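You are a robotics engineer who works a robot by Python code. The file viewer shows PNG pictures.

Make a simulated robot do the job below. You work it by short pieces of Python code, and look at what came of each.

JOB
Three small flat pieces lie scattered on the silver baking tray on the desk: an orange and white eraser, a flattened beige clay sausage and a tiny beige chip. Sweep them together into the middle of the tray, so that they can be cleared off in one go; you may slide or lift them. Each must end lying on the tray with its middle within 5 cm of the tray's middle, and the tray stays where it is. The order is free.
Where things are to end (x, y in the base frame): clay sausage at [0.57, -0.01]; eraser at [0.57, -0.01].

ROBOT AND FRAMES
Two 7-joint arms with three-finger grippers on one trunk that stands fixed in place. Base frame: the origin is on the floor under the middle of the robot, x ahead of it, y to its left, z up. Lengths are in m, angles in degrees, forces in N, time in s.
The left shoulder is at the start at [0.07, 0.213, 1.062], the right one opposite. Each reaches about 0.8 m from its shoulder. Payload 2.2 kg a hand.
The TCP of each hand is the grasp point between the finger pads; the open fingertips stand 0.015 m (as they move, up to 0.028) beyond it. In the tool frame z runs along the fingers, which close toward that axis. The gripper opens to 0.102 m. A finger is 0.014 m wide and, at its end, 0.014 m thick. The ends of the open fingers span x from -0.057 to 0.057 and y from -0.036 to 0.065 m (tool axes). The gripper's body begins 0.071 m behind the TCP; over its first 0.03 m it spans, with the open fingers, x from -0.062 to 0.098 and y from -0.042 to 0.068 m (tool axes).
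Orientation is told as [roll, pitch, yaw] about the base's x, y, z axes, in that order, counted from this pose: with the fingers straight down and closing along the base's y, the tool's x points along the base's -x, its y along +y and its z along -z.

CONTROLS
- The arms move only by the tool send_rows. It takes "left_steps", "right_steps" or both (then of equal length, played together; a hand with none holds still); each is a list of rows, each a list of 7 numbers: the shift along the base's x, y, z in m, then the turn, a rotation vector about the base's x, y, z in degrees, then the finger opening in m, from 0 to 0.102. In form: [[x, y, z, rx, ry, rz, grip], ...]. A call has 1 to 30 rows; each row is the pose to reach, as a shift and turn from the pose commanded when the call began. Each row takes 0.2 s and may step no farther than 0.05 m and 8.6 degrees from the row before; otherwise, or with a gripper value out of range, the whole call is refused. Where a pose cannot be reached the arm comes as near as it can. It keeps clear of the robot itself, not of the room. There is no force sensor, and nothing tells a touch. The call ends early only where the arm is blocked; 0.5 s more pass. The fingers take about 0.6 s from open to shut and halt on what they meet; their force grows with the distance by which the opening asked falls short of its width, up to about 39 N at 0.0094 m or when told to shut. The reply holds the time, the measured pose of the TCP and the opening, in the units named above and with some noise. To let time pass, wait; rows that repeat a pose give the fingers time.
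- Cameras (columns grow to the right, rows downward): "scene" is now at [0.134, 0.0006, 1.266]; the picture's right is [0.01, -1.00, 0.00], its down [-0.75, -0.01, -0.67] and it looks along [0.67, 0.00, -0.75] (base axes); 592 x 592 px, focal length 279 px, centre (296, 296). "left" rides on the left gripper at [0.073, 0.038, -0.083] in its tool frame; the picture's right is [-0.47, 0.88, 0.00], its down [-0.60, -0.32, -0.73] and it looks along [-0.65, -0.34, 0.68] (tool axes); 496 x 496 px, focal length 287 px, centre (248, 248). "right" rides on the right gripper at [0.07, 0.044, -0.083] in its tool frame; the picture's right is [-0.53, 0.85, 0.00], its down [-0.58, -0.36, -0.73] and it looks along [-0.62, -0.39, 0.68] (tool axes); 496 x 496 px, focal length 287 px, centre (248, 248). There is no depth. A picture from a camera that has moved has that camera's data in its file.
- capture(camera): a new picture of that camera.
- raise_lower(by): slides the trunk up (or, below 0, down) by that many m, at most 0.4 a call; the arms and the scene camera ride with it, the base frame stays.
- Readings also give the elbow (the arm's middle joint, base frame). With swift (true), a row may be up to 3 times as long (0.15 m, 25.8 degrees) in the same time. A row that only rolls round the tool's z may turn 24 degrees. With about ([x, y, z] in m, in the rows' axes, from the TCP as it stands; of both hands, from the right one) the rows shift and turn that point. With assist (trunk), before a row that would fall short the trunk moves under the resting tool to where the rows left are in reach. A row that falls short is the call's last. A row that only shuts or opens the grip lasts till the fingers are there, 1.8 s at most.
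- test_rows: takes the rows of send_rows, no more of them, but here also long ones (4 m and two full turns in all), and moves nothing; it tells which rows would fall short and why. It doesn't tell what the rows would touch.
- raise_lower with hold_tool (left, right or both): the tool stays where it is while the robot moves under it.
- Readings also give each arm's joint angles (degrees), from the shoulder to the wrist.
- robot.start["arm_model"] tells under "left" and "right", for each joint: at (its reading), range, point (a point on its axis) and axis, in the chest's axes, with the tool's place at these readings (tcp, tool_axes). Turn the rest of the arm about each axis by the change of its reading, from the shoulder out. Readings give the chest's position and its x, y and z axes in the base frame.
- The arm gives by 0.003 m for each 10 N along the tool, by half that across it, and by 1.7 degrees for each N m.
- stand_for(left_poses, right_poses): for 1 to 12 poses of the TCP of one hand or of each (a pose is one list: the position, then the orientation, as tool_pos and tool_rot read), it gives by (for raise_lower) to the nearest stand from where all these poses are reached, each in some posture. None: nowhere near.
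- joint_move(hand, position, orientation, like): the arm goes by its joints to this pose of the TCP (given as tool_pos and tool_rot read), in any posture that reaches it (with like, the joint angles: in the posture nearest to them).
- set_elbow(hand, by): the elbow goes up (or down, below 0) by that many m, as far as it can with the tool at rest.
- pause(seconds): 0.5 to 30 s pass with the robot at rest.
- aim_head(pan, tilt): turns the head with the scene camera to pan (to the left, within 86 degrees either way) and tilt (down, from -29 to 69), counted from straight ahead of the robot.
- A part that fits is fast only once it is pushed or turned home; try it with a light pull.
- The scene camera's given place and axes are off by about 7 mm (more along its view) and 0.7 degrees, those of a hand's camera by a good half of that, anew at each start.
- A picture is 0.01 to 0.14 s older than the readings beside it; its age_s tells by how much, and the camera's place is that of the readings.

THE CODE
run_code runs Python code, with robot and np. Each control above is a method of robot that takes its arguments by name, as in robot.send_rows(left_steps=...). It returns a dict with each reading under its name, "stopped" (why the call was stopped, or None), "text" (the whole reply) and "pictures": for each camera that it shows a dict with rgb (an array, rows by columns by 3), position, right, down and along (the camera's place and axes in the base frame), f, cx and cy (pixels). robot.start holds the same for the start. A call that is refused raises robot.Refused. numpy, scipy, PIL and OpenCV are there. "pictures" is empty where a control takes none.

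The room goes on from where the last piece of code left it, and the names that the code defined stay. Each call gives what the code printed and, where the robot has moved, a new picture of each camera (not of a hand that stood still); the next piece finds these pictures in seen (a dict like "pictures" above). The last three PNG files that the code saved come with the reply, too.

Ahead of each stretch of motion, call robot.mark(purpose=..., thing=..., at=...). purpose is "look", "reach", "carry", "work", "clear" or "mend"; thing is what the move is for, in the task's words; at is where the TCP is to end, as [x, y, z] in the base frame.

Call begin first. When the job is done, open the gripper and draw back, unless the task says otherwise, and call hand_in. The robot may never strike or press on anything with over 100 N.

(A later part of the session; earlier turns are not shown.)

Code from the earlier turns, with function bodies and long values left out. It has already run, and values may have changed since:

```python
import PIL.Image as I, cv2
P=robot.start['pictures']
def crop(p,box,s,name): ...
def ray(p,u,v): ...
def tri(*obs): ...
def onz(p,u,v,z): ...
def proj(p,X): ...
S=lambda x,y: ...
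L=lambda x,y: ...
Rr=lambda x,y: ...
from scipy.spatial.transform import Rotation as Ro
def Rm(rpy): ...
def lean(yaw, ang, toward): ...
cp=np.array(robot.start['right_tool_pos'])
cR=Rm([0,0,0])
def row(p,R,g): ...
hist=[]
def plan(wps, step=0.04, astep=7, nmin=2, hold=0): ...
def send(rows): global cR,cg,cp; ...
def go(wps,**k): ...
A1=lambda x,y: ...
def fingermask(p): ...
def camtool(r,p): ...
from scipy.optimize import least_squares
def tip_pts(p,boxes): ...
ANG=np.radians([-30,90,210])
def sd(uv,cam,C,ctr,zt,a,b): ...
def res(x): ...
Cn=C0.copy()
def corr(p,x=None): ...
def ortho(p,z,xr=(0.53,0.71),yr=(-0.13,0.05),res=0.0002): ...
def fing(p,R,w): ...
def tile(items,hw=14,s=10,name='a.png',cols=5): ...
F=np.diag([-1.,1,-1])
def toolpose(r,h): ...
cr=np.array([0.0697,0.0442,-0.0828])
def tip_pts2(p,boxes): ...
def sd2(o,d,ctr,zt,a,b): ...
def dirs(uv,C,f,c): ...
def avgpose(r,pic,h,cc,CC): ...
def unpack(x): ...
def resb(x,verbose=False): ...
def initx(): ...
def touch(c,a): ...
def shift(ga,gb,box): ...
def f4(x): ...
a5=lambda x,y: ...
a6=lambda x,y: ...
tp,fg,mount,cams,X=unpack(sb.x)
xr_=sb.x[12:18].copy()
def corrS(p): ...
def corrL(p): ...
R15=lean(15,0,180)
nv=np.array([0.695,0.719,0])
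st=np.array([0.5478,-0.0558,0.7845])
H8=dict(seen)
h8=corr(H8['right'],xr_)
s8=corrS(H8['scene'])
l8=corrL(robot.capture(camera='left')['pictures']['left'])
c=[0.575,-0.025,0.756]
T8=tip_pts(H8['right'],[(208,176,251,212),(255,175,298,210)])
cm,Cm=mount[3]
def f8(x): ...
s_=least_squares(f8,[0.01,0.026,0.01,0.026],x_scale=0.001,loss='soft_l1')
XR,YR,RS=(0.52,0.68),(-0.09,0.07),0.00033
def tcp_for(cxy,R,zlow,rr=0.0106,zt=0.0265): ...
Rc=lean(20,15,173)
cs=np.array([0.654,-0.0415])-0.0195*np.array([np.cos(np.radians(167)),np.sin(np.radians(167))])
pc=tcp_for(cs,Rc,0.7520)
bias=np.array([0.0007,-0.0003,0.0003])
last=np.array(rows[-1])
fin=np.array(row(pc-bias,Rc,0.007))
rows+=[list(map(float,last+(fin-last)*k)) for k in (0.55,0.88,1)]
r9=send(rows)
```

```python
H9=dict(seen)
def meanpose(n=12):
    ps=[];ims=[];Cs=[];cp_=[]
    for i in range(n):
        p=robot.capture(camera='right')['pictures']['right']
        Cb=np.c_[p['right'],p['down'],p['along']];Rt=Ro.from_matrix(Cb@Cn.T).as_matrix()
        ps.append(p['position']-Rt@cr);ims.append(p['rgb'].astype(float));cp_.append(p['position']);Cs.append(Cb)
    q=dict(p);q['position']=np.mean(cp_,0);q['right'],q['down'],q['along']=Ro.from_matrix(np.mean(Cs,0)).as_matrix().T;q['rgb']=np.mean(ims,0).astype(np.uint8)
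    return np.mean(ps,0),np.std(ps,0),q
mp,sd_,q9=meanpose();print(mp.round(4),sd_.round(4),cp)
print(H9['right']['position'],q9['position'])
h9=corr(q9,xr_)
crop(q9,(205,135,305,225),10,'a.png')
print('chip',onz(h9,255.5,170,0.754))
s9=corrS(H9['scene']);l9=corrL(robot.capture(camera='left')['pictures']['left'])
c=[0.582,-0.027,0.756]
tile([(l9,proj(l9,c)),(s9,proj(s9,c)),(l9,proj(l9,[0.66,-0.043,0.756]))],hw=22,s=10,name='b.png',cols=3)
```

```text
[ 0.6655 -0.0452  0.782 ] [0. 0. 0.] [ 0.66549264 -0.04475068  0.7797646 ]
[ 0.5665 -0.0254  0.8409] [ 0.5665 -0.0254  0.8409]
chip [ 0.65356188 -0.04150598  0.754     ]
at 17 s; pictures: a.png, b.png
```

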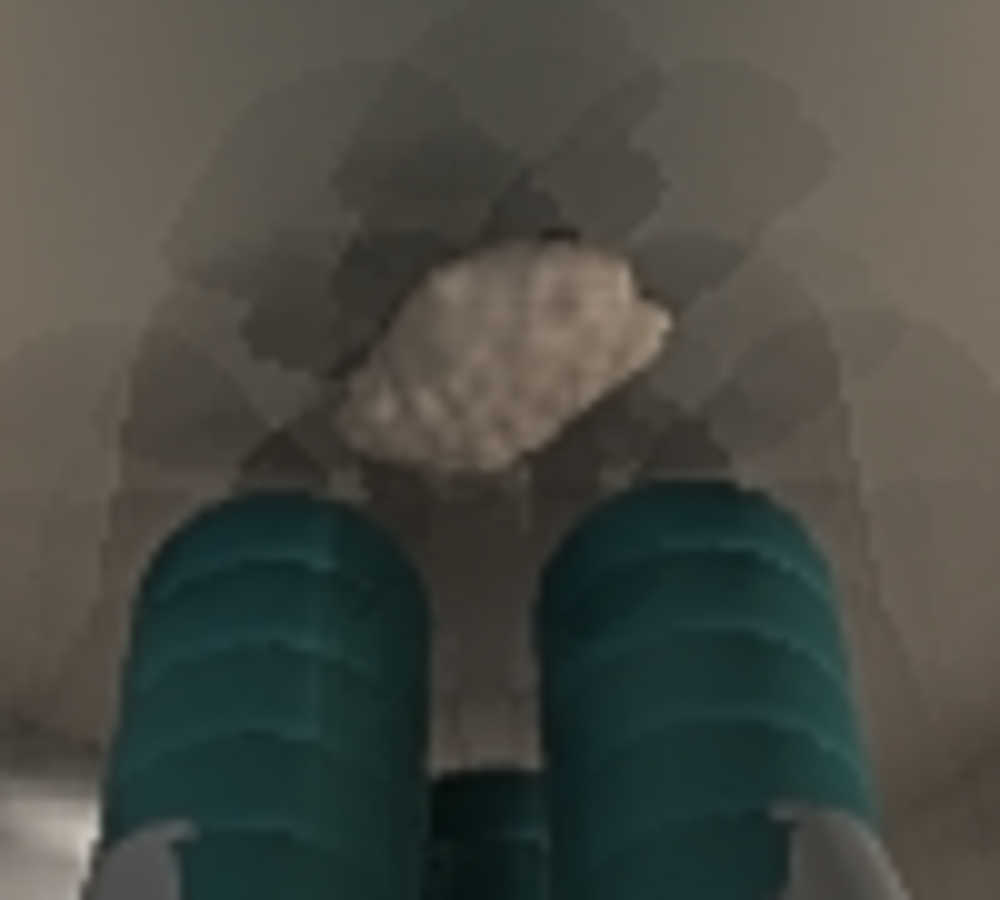

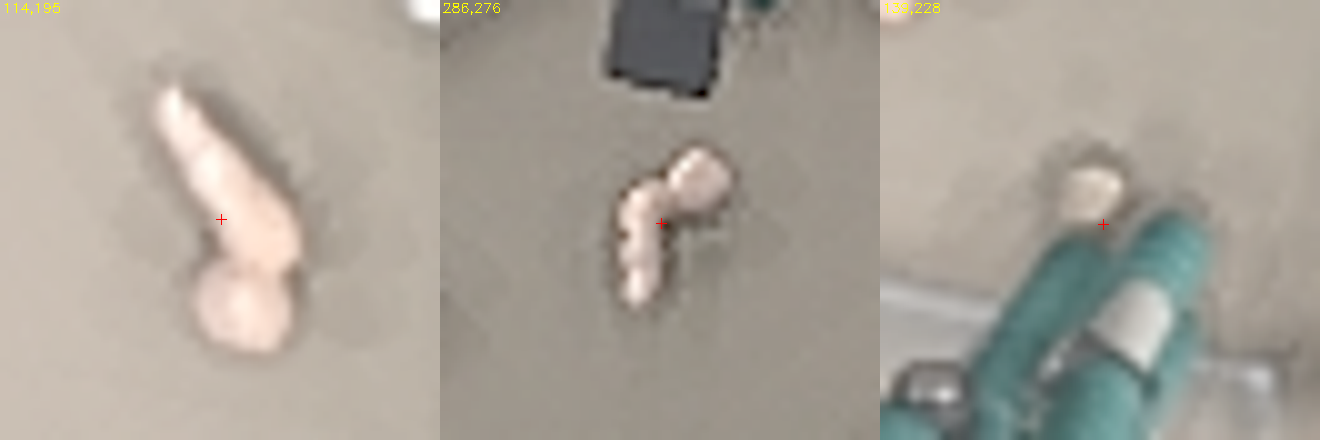

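```python
def fk(h,q,r):
    m=robot.start['arm_model'][h];T=np.eye(4)
    for a,p,q0,qi in zip(m['axis'],m['point'],m['at'],q):
        Rj=Ro.from_rotvec(np.array(a)/np.linalg.norm(a)*np.radians(qi-q0)).as_matrix();M=np.eye(4);M[:3,:3]=Rj;M[:3,3]=np.array(p)-Rj@p;T=T@M
    return (T@np.r_[m['tcp'],1])[:3]
for r in [robot.start]+hist:
    print(r['time'],'chest',r['chest position'],r['trunk travel left (down, up)'],'L',r['left_tool_pos'],(fk('left',r['left_joint angles'],r)+r['chest position']).round(4),'R',r['right_tool_pos'],(fk('right',r['right_joint angles'],r)+r['chest position']).round(4))
print(r9['text'])
```

```text
0.0 chest [0.001, -0.0006, 1.0623] [-0.6, 0.34] L [0.472, 0.2257, 1.0136] [0.4726 0.2246 1.0135] R [0.4594, -0.2697, 0.9798] [ 0.4612 -0.2711  0.9788]
2.5 chest [-0.0009, 0.0003, 1.0624] [-0.6, 0.34] L [0.472, 0.2253, 1.0138] [0.4706 0.2258 1.0143] R [0.6043, -0.0659, 0.8582] [ 0.6045 -0.0649  0.8596]
3.9 chest [-0.001, 0.0004, 1.0623] [-0.6, 0.34] L [0.4718, 0.2255, 1.0138] [0.4704 0.2259 1.0135] R [0.6306, -0.0621, 0.803] [ 0.629  -0.0616  0.8027]
5.0 chest [-0.0014, 0.0007, 1.0624] [-0.6, 0.34] L [0.4715, 0.2259, 1.0138] [0.47   0.2262 1.0136] R [0.6313, -0.0606, 0.7824] [ 0.6312 -0.0603  0.7828]
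6.6 chest [-0.0014, -0.0003, 1.0608] [-0.6, 0.34] L [0.47, 0.2257, 1.0148] [0.47   0.2252 1.012 ] R [0.6329, -0.0606, 0.7811] [ 0.6314 -0.0615  0.7795]
8.7 chest [-0.0016, 0.0003, 1.0583] [-0.6, 0.34] L [0.4705, 0.2262, 1.0126] [0.4702 0.2259 1.0137] R [0.5622, -0.0306, 0.781] [ 0.561  -0.0284  0.7813]
11.0 chest [-0.0015, 0.0002, 1.0583] [-0.595, 0.345] L [0.4706, 0.2261, 1.0127] [0.4703 0.2258 1.0137] R [0.5752, -0.0307, 0.8148] [ 0.5745 -0.0309  0.816 ]
12.5 chest [-0.0015, 0.0002, 1.0583] [-0.595, 0.345] L [0.4707, 0.2262, 1.0125] [0.4703 0.2258 1.0137] R [0.5478, -0.0569, 0.7842] [ 0.5468 -0.0573  0.7852]
14.7 chest [-0.0015, 0.0003, 1.0583] [-0.595, 0.345] L [0.4707, 0.2262, 1.0125] [0.4703 0.2259 1.0137] R [0.5756, -0.0328, 0.8062] [ 0.5744 -0.0329  0.8065]
16.6 chest [-0.0011, 0.0007, 1.0572] [-0.595, 0.345] L [0.4705, 0.2266, 1.0141] [0.4704 0.2262 1.0141] R [0.6658, -0.0465, 0.7823] [ 0.6651 -0.0449  0.7819]
time: 16.6
left_tool_pos: [0.4705, 0.2266, 1.0141]
left_tool_rot: [0.0, -0.1, 0.1]
left_gripper_width: 0.1002
left_joint angles: [107.0, 46.3, -81.5, 94.5, 104.0, -109.5, 51.6]
left_elbow: [0.2884, 0.4109, 1.1262]
right_tool_pos: [0.6658, -0.0465, 0.7823]
right_tool_rot: [-6.9, -13.4, 20.9]
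right_gripper_width: 0.0052
right_joint angles: [83.1, -2.1, -91.3, 32.5, 76.8, -72.6, 16.9]
right_elbow: [0.3706, -0.1725, 1.0204]
right joints allow a turn about the tool's z of: [150.0, -190.0]
trunk travel left (down, up): [-0.595, 0.345]
chest position: [-0.0011, 0.0007, 1.0572]
chest axes: [[1.0, 0.0, 0.0013], [0.0, 1.0, -0.0001], [-0.0013, 0.0001, 1.0]]
head pan, tilt: [0.4, 48.2]
at 17 s; pictures: none, as the robot has not moved
```

```python
for r in hist: print(r['chest axes'][0])
dv=lambda a:np.array([np.cos(np.radians(a)),np.sin(np.radians(a))])
c1=cs+0.013*dv(165)
Rc1=Ro.from_euler('z',-3,degrees=True)*Rc
p1=tcp_for(c1,Rc1,0.7522)-bias
robot.mark(purpose='work',thing='beige chip',at=[0.608,-0.011,0.78])
r10=go([(p1,Rc1,0.007)],step=0.006)
print(r10['left_tool_pos'],r10['chest axes'][0])
```

```text
[1.0, 0.0, 0.0]
[1.0, 0.0, 0.0001]
[1.0, 0.0, 0.0005]
[1.0, 0.0, 0.0008]
[1.0, 0.0, 0.0001]
[1.0, 0.0, 0.0001]
[1.0, 0.0, 0.0]
[1.0, 0.0, 0.0]
[1.0, 0.0, 0.0013]
stopped None t 17.6 cmd [ 0.653 -0.041  0.78 ] [ -6.9 -13.3  17.8] meas [0.6537, -0.0412, 0.7818] [-7.3, -13.5, 18.0] w 0.0052 chest [0.0007, 0.0007, 1.0567] [83.4, 0.5, -92.1, 40.4, 75.0, -74.2, 25.4]
[0.4712, 0.2254, 1.0133] [1.0, 0.0, 0.0005]
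at 18 s; pictures: scene, right
```

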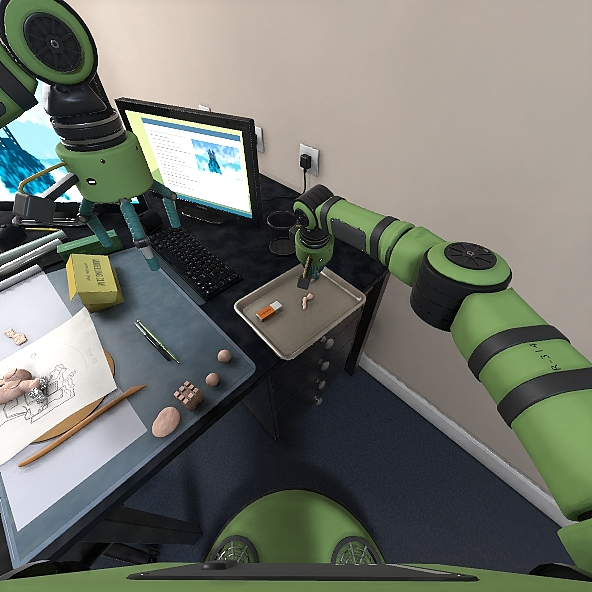

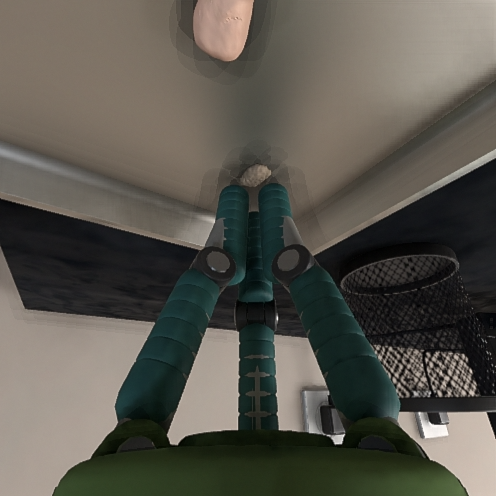

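```python
H10=dict(seen);h10=corr(H10['right'],xr_);s10=corrS(H10['scene']);l10=corrL(robot.capture(camera='left')['pictures']['left'])
s0=corrS(P['scene']);l0=corrL(P['left'])
def og(p,z=0.765,XR=(0.38,0.78),YR=(-0.20,0.20),RS=0.0005):
    xs=np.arange(XR[1],XR[0],-RS);ys=np.arange(YR[1],YR[0],-RS)
    X=np.stack(np.broadcast_arrays(xs[:,None],ys[None,:],z),-1)-p['position']
    zz=X@p['along'];u=p['cx']+p['f']*(X@p['right'])/zz-0.5;v=p['cy']+p['f']*(X@p['down'])/zz-0.5
    return cv2.remap(cv2.cvtColor(np.asarray(p['rgb']).astype(np.uint8),cv2.COLOR_RGB2GRAY),u.astype(np.float32),v.astype(np.float32),cv2.INTER_CUBIC)
def trayshift(a,b):
    A,B=og(a).astype(np.float32),og(b).astype(np.float32);out={}
    for n,(x,y) in dict(nearL=(0.556,0.138),nearR=(0.422,0.016),farR=(0.585,-0.160),eraser=(0.55,0.059),ball=(0.44,0.145)).items():
        u,v=int((0.20-y)/0.0005),int((0.78-x)/0.0005);h=56
        t=A[v-h:v+h,u-h:u+h];m=cv2.matchTemplate(B[max(v-h-36,0):v+h+36,max(u-h-36,0):u+h+36],t,cv2.TM_CCOEFF_NORMED);_,mx,_,loc=cv2.minMaxLoc(m)
        du=loc[0]+max(u-h-36,0)-(u-h);dv_=loc[1]+max(v-h-36,0)-(v-h)
        out[n]=(round(-dv_*0.0005,4),round(-du*0.0005,4),round(mx,2))
    return out
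print('before',trayshift(s0,s9));print('now',trayshift(s0,s10))
a,b=og(s0),og(s10);I.fromarray(np.dstack([a,b,b])).save('a.png')
crop(H10['right'],(205,135,305,225),10,'b.png')
print(onz(h10,256,174,0.754))
```

```text
before {'nearL': (-0.0015, -0.0005, 0.98), 'nearR': (-0.0015, -0.0005, 0.98), 'farR': (-0.0015, -0.0005, 0.91), 'eraser': (-0.001, -0.0005, 0.96), 'ball': (0.0, 0.0, 0.97)}
now {'nearL': (-0.009, 0.003, 0.98), 'nearR': (-0.0095, 0.003, 0.97), 'farR': (-0.009, 0.0035, 0.9), 'eraser': (-0.0085, 0.0035, 0.97), 'ball': (0.0, 0.0, 0.98)}
[ 0.64556887 -0.03764637  0.754     ]
at 18 s; pictures: a.png, b.png
```

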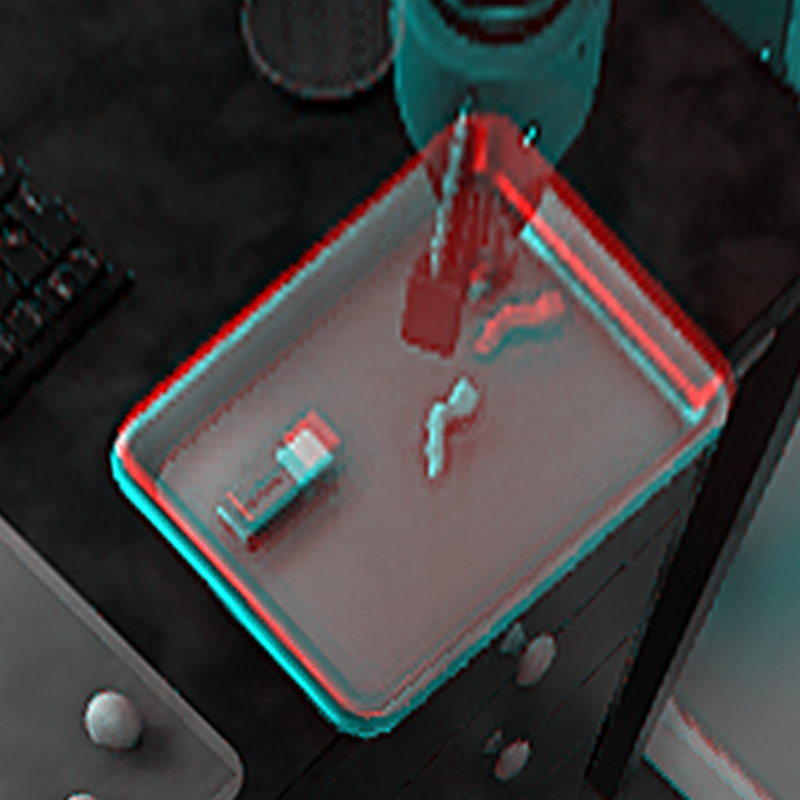

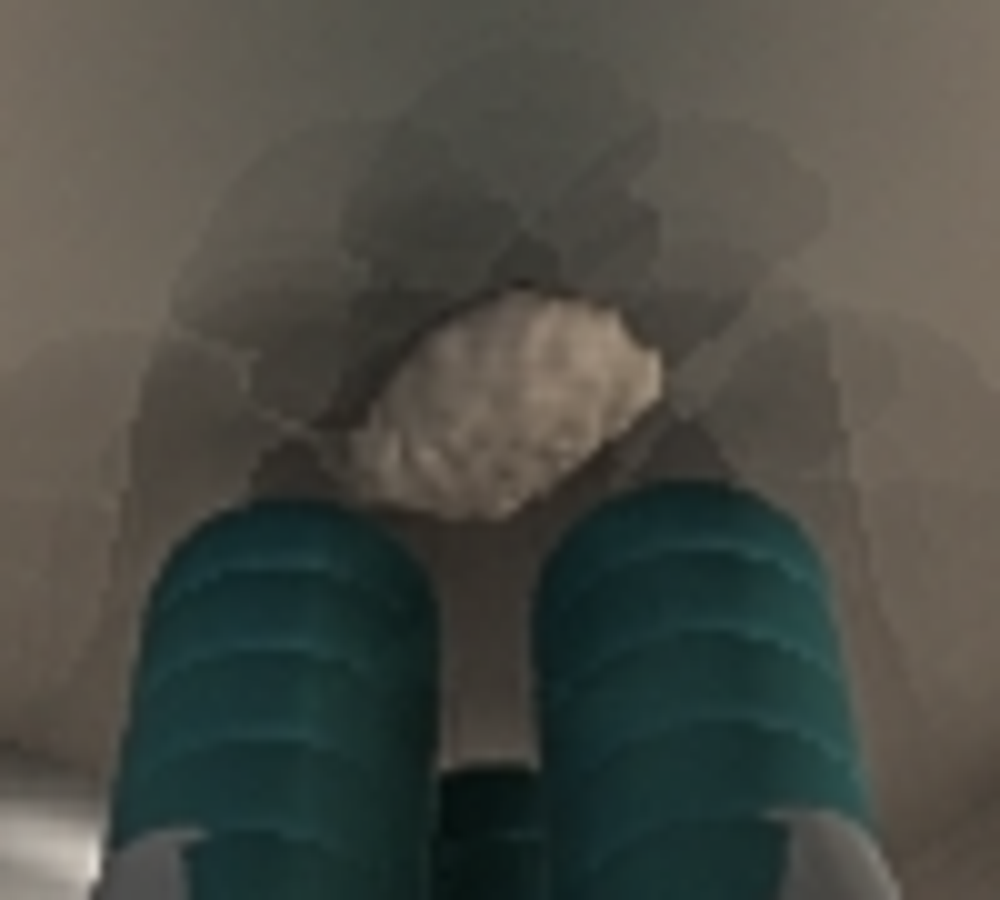

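```python
robot.mark(purpose='mend',thing='baking tray',at=[0.6655,-0.045,0.783])
d=np.array([0.0125,-0.0042,0])
rows=[[*(d*k),0,0,0,0.007] for k in (0.3,0.7,1.0,1.0)]+[[*(d+[0,0,0.003]),0,0,0,0.007]]
r11=send([list(map(float,x)) for x in rows]);print(r11['chest axes'][0],r11['left_tool_pos'])
s11=corrS(robot.capture(camera='scene')['pictures']['scene']);print(trayshift(s0,s11))
q=robot.capture(camera='right')['pictures']['right'];h11=corr(q,xr_);crop(q,(205,135,305,225),10,'b.png')
```

```text
stopped None t 19.1 cmd [ 0.6655 -0.0452  0.783 ] [ -6.9 -13.3  17.8] meas [0.6657, -0.0462, 0.782] [-7.0, -13.1, 18.0] w 0.0052 chest [0.001, 0.0009, 1.0566] [83.2, -2.9, -91.0, 31.6, 75.9, -73.6, 19.7]
[1.0, 0.0, 0.0001] [0.4714, 0.2256, 1.0132]
{'nearL': (-0.0035, 0.001, 0.98), 'nearR': (-0.0035, 0.0005, 0.98), 'farR': (-0.003, 0.001, 0.92), 'eraser': (-0.003, 0.001, 0.95), 'ball': (0.0, 0.0, 0.98)}
at 19 s; pictures: scene, right, b.png
```

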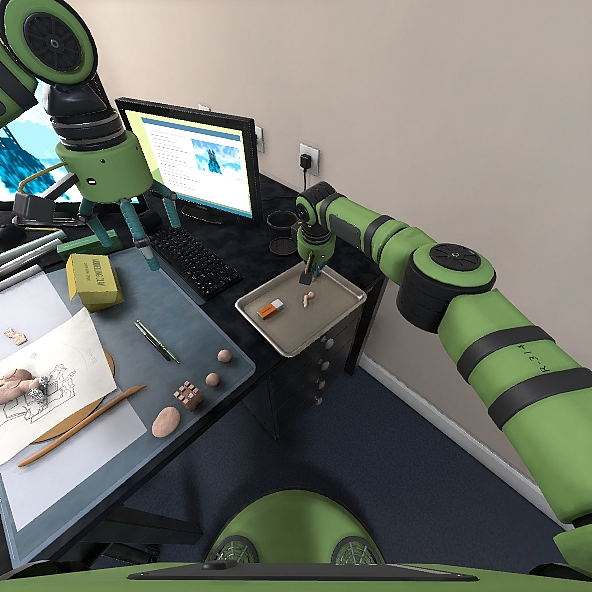

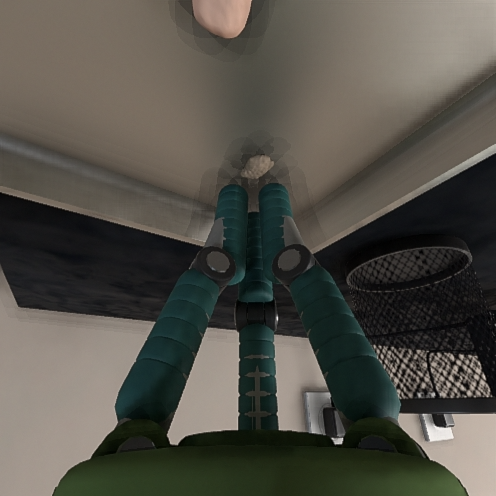

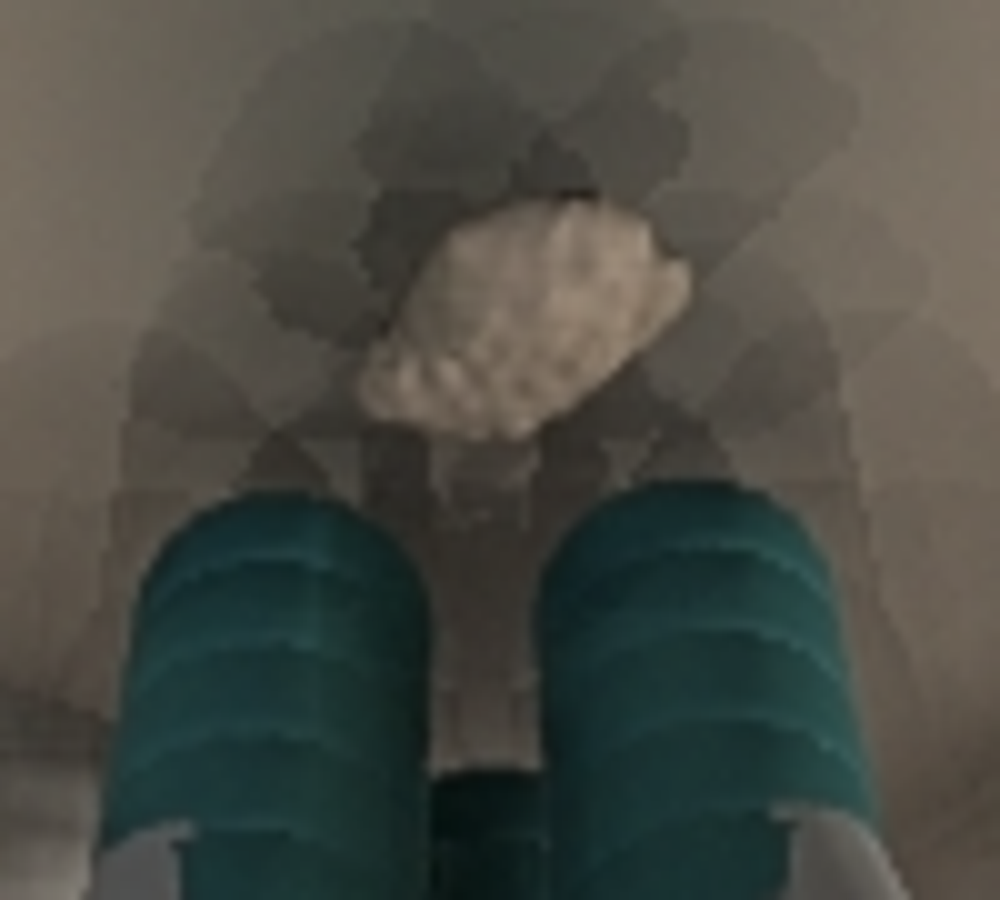

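```python
print(onz(h11,258,167,0.754))
ZL=0.7555
Rz=lambda a:Ro.from_euler('z',a,degrees=True)
robot.mark(purpose='work',thing='beige chip',at=[0.602,-0.008,0.783])
Ra=Rz(-8)*Rc
r12=go([(tcp_for([0.651,-0.0375],Ra,ZL)-bias,Ra,0.007)],step=0.007);print(r12['chest axes'][0],r12['left_tool_pos'])
s12=corrS(robot.capture(camera='scene')['pictures']['scene']);print(trayshift(s0,s12))
q=robot.capture(camera='right')['pictures']['right'];h12=corr(q,xr_);crop(q,(205,135,305,225),10,'b.png')
```

```text
[ 0.65234459 -0.04138083  0.754     ]
stopped None t 20.6 cmd [ 0.6437 -0.0354  0.7833] [ -6.9 -13.3  12.8] meas [0.6434, -0.0369, 0.7815] [-7.1, -13.5, 13.0] w 0.0052 chest [0.0011, 0.0009, 1.0566] [83.3, 1.2, -91.9, 44.7, 73.5, -76.3, 34.0]
[1.0, 0.0, 0.0] [0.4716, 0.2256, 1.0131]
{'nearL': (-0.004, 0.0015, 0.98), 'nearR': (-0.0045, 0.0005, 0.97), 'farR': (-0.003, 0.0015, 0.87), 'eraser': (-0.004, 0.0015, 0.95), 'ball': (0.0, 0.0, 0.98)}
at 21 s; pictures: scene, right, b.png
```

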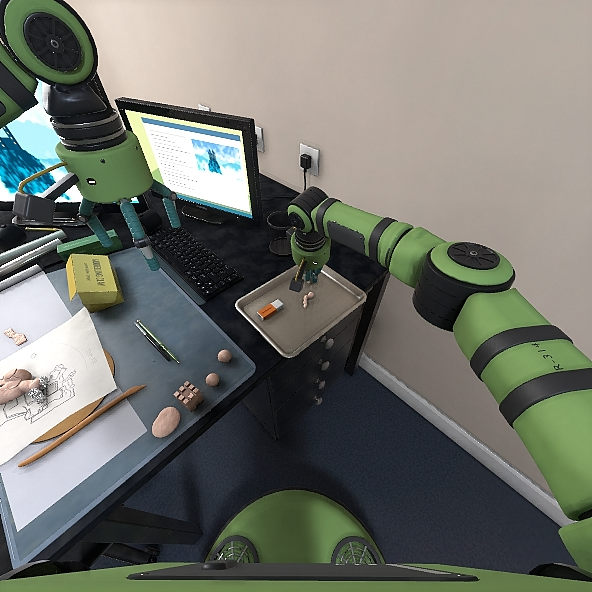

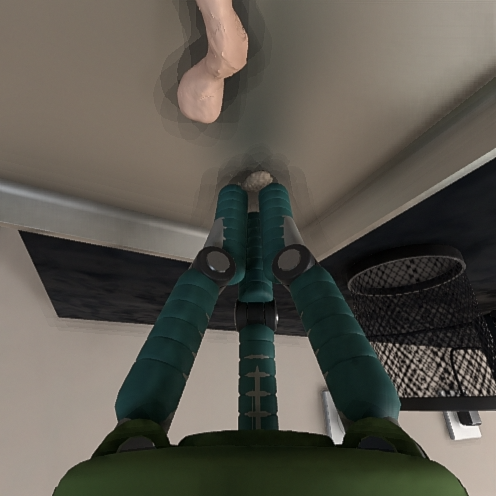

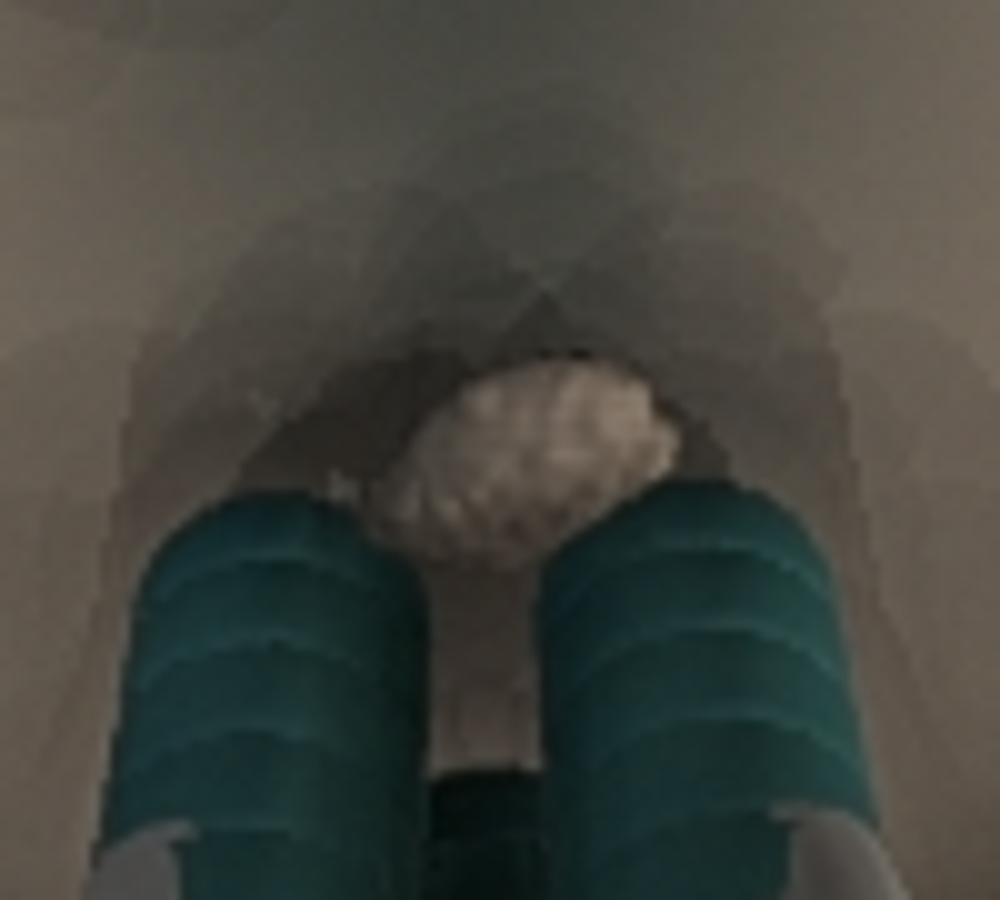

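```python
XR,YR,RS=(0.53,0.67),(-0.08,0.06),0.0002
a,px=ortho(h12,0.757,XR,YR,RS);b,_=ortho(s12,0.757,XR,YR,RS)
path=[([0.632,-0.0255],-16),([0.6065,-0.0085],-21)]
for c,yw in path:
    R=Rz(yw)*Rc;p=tcp_for(c,R,ZL);Rt=R.as_matrix()@F
    for an in ANG:
        qq=p+Rt@np.r_[0.0106*np.cos(an),0.0106*np.sin(an),0.0265]
        for im in (a,b): cv2.circle(im,px(*qq[:2]),34,(0,255,255),1)
for im in (a,b): cv2.circle(im,px(0.57,-0.01),250,(255,0,0),1)
I.fromarray(np.hstack([a,b])).save('a.png')
print(onz(h12,258,181,0.754))
```

```text
[ 0.63884847 -0.03047144  0.754     ]
at 21 s; pictures: a.png
```

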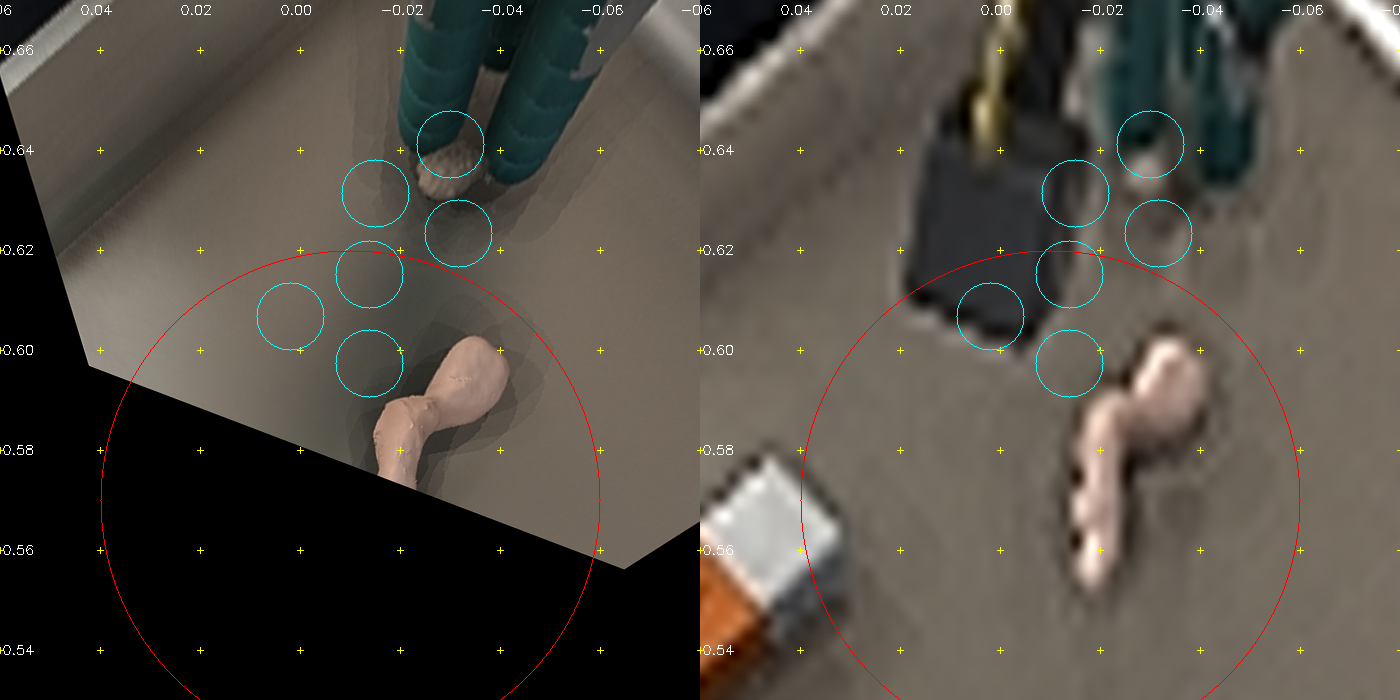

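```python
ZL=0.7562
W=[(tcp_for(c,Rz(yw)*Rc,ZL)-bias,Rz(yw)*Rc,0.007) for c,yw in [([0.644,-0.0335],-11),([0.632,-0.0255],-16),([0.6065,-0.008],-21)]]
robot.mark(purpose='work',thing='beige chip',at=[float(v) for v in W[-1][0]])
r13=go(W,step=0.009);print(r13['chest axes'][0])
q=robot.capture(camera='right')['pictures']['right'];h13=corr(q,xr_);crop(q,(175,105,335,225),6,'b.png')
s13=corrS(robot.capture(camera='scene')['pictures']['scene']);ts=trayshift(s0,s13);print(ts)
```

```text
stopped None t 22.8 cmd [ 0.5997 -0.0045  0.784 ] [ -6.9 -13.3  -0.2] meas [0.6015, -0.0052, 0.7827] [-7.1, -13.5, 0.1] w 0.0052 chest [0.0014, 0.0002, 1.059] [84.0, 0.7, -94.5, 55.6, 72.1, -81.3, 58.2]
[1.0, 0.0, 0.0001]
{'nearL': (-0.0045, 0.0015, 0.98), 'nearR': (-0.0045, 0.0015, 0.98), 'farR': (-0.0035, 0.0015, 0.95), 'eraser': (-0.005, 0.0015, 0.76), 'ball': (0.0, 0.0, 0.98)}
at 23 s; pictures: scene, right, b.png
```

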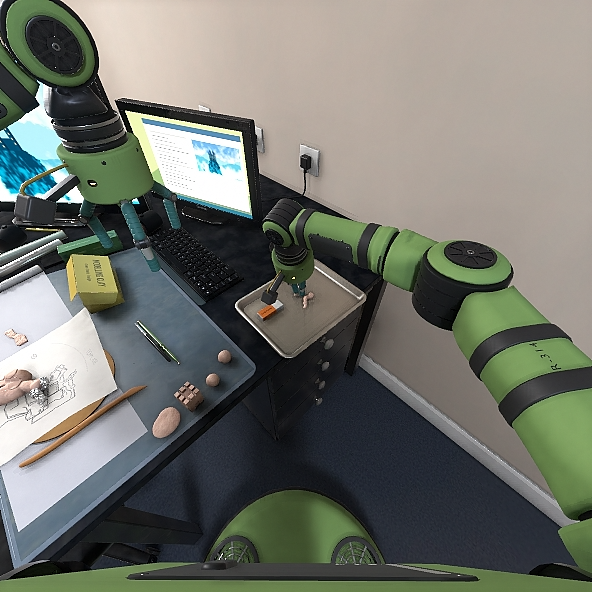

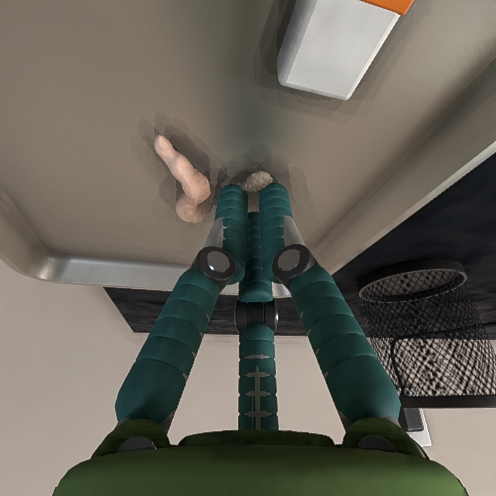

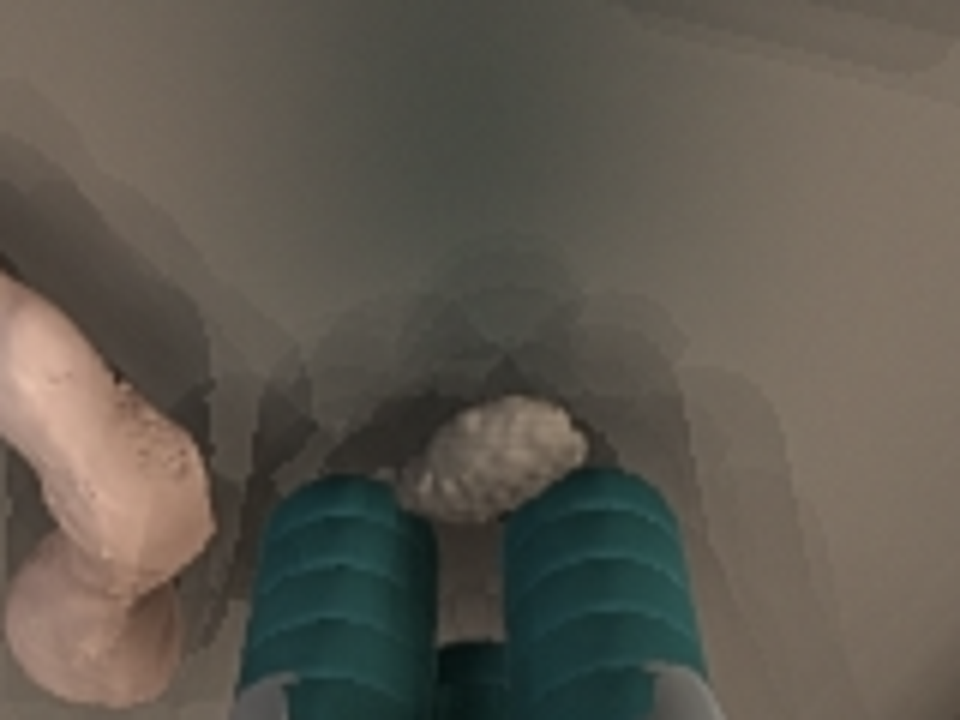

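```python
print('chip',onz(h13,258,181,0.754))
Re=lean(12.2,0,180);pe=np.array([0.5504,0.0647,0.783])
robot.mark(purpose='clear',thing='beige chip',at=[0.602,-0.005,0.803])
r14=go([(cp+[0.002,-0.0015,0.006],cR,0.007),(cp+[0.001,0,0.02],cR,0.007)],step=0.013)
robot.mark(purpose='reach',thing='eraser',at=[float(v) for v in pe])
r15=go([([0.575,0.035,0.815],lean(7,6,152),0.034),(pe-bias+[0,0,0.022],Re,0.049)],step=0.025)
```

```text
chip [5.98355797e-01 1.16379790e-04 7.54000000e-01]
stopped None t 23.7 cmd [ 0.6007 -0.0045  0.804 ] [ -6.9 -13.3  -0.2] meas [0.6021, -0.0049, 0.8027] [-7.1, -13.7, 0.1] w 0.0052 chest [0.0015, 0.0002, 1.059] [85.8, 1.2, -93.1, 56.7, 72.9, -83.5, 57.9]
stopped None t 25.3 cmd [0.5497 0.065  0.8047] [ 0.   0.  12.2] meas [0.5503, 0.0648, 0.804] [-0.1, 0.1, 12.5] w 0.0472 chest [0.0009, -0.0007, 1.0513] [85.8, -8.0, -89.8, 45.8, 86.5, -87.8, 41.4]
at 25 s; pictures: scene, right
```

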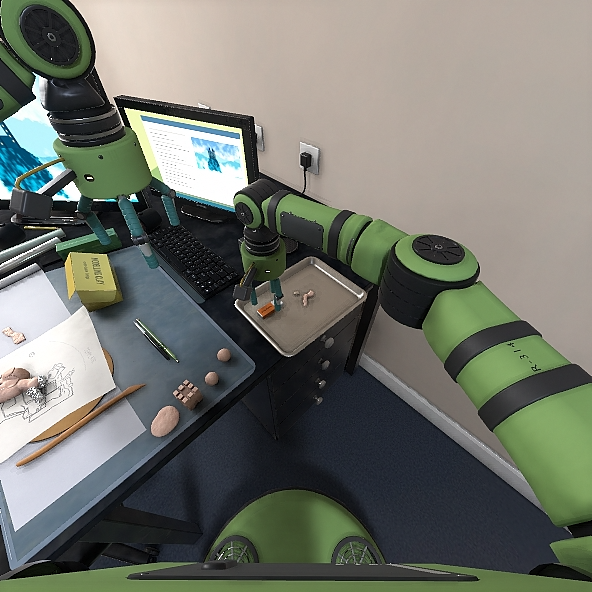

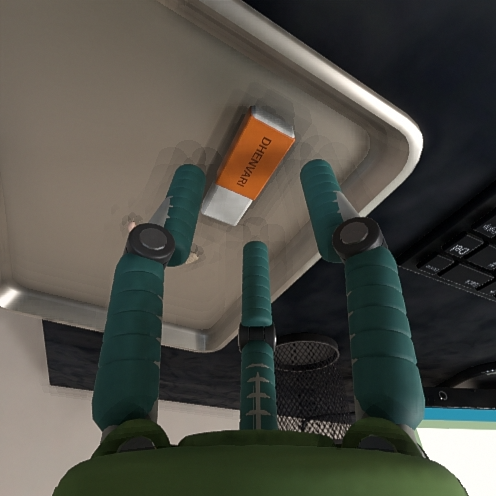

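```python
H15=dict(seen);h15=corr(H15['right'],xr_);s15=corrS(H15['scene'])
XR,YR,RS=(0.49,0.63),(-0.06,0.12),0.00022
a,px=ortho(h15,0.763,XR,YR,RS);b,_=ortho(s15,0.755,XR,YR,RS)
def drawf(im,p,yaw,rr,col):
    for an in (90,210,330):
        qq=np.array(p[:2])+rr*dv(an+yaw);cv2.circle(im,px(*qq),int(0.0068/RS),col,1)
drawf(a,pe,12.2,0.031,(0,255,255))
ce=np.array([0.554,0.013]);ya=24
pf=ce+0.006*dv(30+ya)
drawf(b,pf,ya,0.030,(0,255,255))
cs_=[ce+sx*0.03*dv(ya-60)+sy*0.011*dv(ya+30) for sx,sy in ((1,1),(1,-1),(-1,-1),(-1,1))]
cv2.polylines(b,[np.array([px(*c) for c in cs_])],True,(255,128,0),1);cv2.circle(b,px(0.568,-0.011),int(0.05/RS),(255,0,0),1)
I.fromarray(np.hstack([a,b])).save('a.png');print(pf)
```

```text
[0.55752671 0.0178541 ]
at 25 s; pictures: a.png
```

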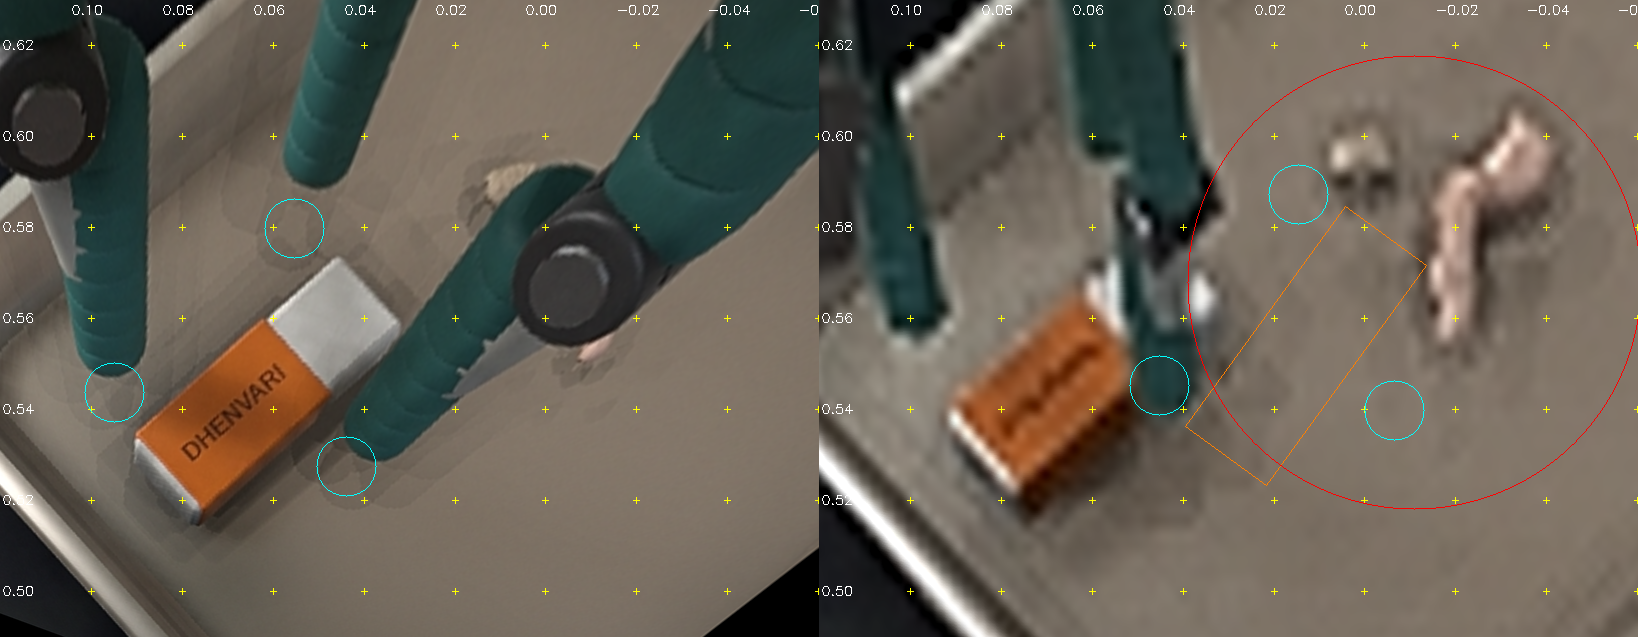

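```python
robot.mark(purpose='reach',thing='eraser',at=[0.5504,0.0652,0.7835])
rows=plan([(np.array([0.5497,0.0652,0.7838]),Re,0.049)],step=0.009)
l=rows[-1]
rows+=[l[:6]+[0.04],l[:6]+[0.031]]
r16=send(rows);print(r16['chest axes'][0])
```

```text
stopped None t 27.0 cmd [0.5497 0.0652 0.7838] [ 0.   0.  12.2] meas [0.5503, 0.065, 0.783] [0.0, 0.2, 12.4] w 0.031 chest [0.0008, -0.0008, 1.0515] [83.7, -8.5, -90.5, 44.5, 85.4, -86.0, 40.8]
[1.0, 0.0, 0.0]
at 27 s; pictures: scene, right
```

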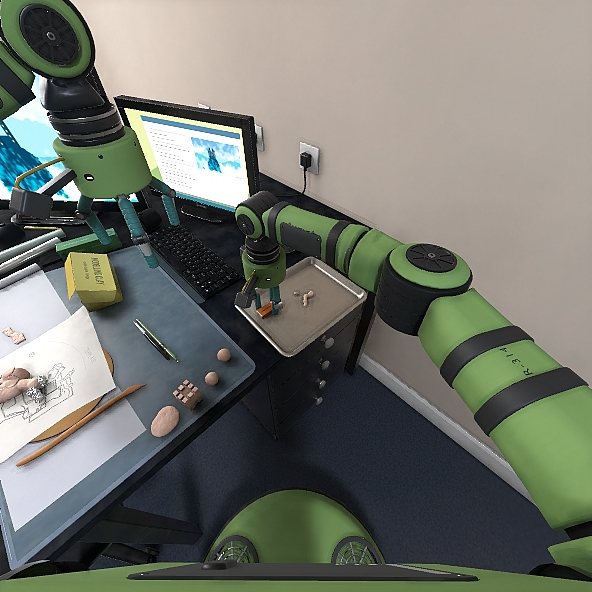

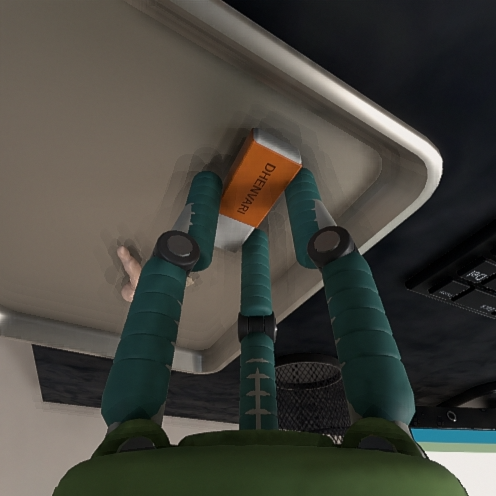

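```python
ya=26;pf=np.array([0.5538,0.0142])+0.006*dv(30+ya)-[0.0006,0]
robot.mark(purpose='carry',thing='eraser',at=[float(pf[0]),float(pf[1]),0.7838])
p0=cp.copy();pE=np.r_[pf,0.7840]
r17=go([(p0+0.04*(pE-p0)+[0,0,0.007],lean(13,0,0),0.031),((p0+pE)/2+[0,0,0.010],lean(20,0,0),0.031),(pE-0.03*(pE-p0)+[0,0,0.006],lean(ya,0,0),0.031),(pE,lean(ya,0,0),0.031)],step=0.009);print(r17['chest axes'][0])
```

```text
stopped None t 29.2 cmd [0.5566 0.0192 0.784 ] [ 0.  0. 26.] meas [0.556, 0.0191, 0.7842] [-0.2, -0.1, 25.9] w 0.031 chest [0.0008, -0.0008, 1.0515] [83.5, 0.9, -89.8, 54.7, 84.5, -86.4, 28.2]
[1.0, 0.0, 0.0]
at 29 s; pictures: scene, right
```

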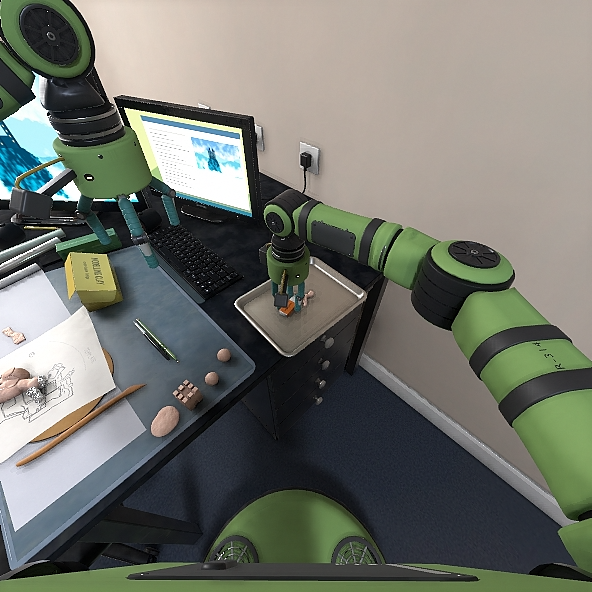

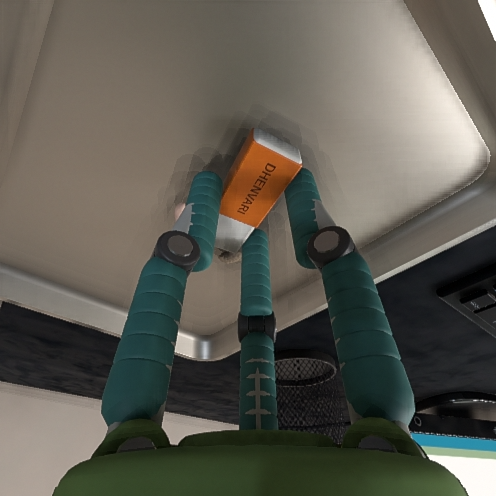

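```python
robot.mark(purpose='clear',thing='eraser',at=[0.50,-0.15,0.93])
rows=[[0,0,-0.0007,0,0,0,0.038],[0,0,-0.0007,0,0,0,0.044],[0,0,0.003,0,0,0,0.044]]
rows+=plan([(cp+[0,0,0.035],cR,0.046),([0.54,-0.04,0.885],lean(16,0,0),0.08),([0.50,-0.15,0.93],lean(5,0,0),0.1)],step=0.035)
for x in rows[3:]: x[6]=max(x[6],0.044)
print(np.round(rows,3))
r18=send([list(map(float,x)) for x in rows])
```

```text
[[ 0.0000e+00  0.0000e+00 -1.0000e-03  0.0000e+00  0.0000e+00  0.0000e+00
   3.8000e-02]
 [ 0.0000e+00  0.0000e+00 -1.0000e-03  0.0000e+00  0.0000e+00  0.0000e+00
   4.4000e-02]
 [ 0.0000e+00  0.0000e+00  3.0000e-03  0.0000e+00  0.0000e+00  0.0000e+00
   4.4000e-02]
 [ 0.0000e+00  0.0000e+00  1.9000e-02  0.0000e+00  0.0000e+00  0.0000e+00
   4.4000e-02]
 [-0.0000e+00 -1.0000e-03  4.2000e-02  0.0000e+00  0.0000e+00 -1.8500e-01
   5.0000e-02]
 [-4.0000e-03 -1.7000e-02  6.8000e-02  0.0000e+00  0.0000e+00 -3.0820e+00
   6.3000e-02]
 [-1.2000e-02 -4.5000e-02  9.1000e-02  0.0000e+00  0.0000e+00 -7.9310e+00
   7.5000e-02]
 [-2.1000e-02 -7.3000e-02  1.0900e-01  0.0000e+00  0.0000e+00 -1.1701e+01
   8.4000e-02]
 [-3.0000e-02 -1.0000e-01  1.2400e-01  0.0000e+00  0.0000e+00 -1.4849e+01
   9.1000e-02]
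 [-4.0000e-02 -1.2700e-01  1.3600e-01  0.0000e+00  0.0000e+00 -1.7528e+01
   9.6000e-02]
 [-4.9000e-02 -1.5100e-01  1.4300e-01  0.0000e+00  0.0000e+00 -1.9606e+01
   9.9000e-02]
 [-5.7000e-02 -1.6900e-01  1.4600e-01  0.0000e+00  0.0000e+00 -2.1000e+01
   1.0000e-01]]
stopped None t 32.4 cmd [ 0.5  -0.15  0.93] [0. 0. 5.] meas [0.5033, -0.1505, 0.9291] [0.1, 0.1, 4.9] w 0.0979 chest [0.0013, -0.0003, 1.0489] [96.9, 35.1, -82.3, 91.0, 96.1, -101.5, 52.0]
at 32 s; pictures: scene, right
```

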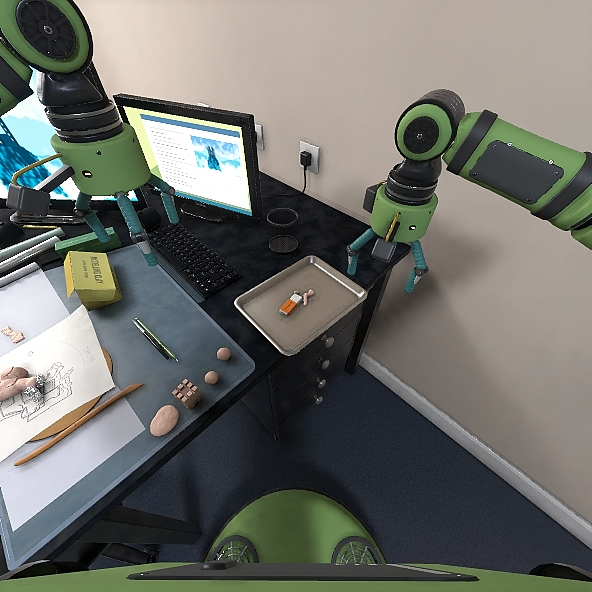

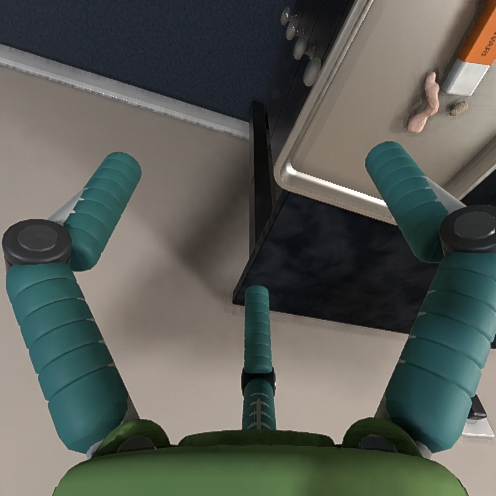

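```python
H18=dict(seen);h18=corr(H18['right'],xr_);s18=corrS(H18['scene']);l18=corrL(robot.capture(camera='left')['pictures']['left'])
print(trayshift(s0,s18))
XR,YR,RS=(0.505,0.635),(-0.075,0.055),0.00026
ims=[]
for v in (h18,l18,s18):
    a,px=ortho(v,0.757,XR,YR,RS);cv2.circle(a,px(0.57,-0.01),int(0.05/RS),(255,0,0),1);cv2.drawMarker(a,px(0.57,-0.01),(255,0,0),0,12,1);ims.append(a)
I.fromarray(np.hstack(ims)).save('a.png')
crop(H18['right'],(386,10,496,150),7,'b.png')
a,b=og(s0,0.75,(0.25,0.9),(-0.3,0.5),0.001),og(s18,0.75,(0.25,0.9),(-0.3,0.5),0.001);I.fromarray(np.dstack([a,b,b])).save('c.png')
```

```text
{'nearL': (-0.0045, 0.0015, 0.98), 'nearR': (-0.0045, 0.001, 0.98), 'farR': (-0.0035, 0.002, 0.98), 'eraser': (-0.018, -0.018, 0.2), 'ball': (0.0, 0.0, 0.97)}
at 32 s; pictures: a.png, b.png, c.png
```

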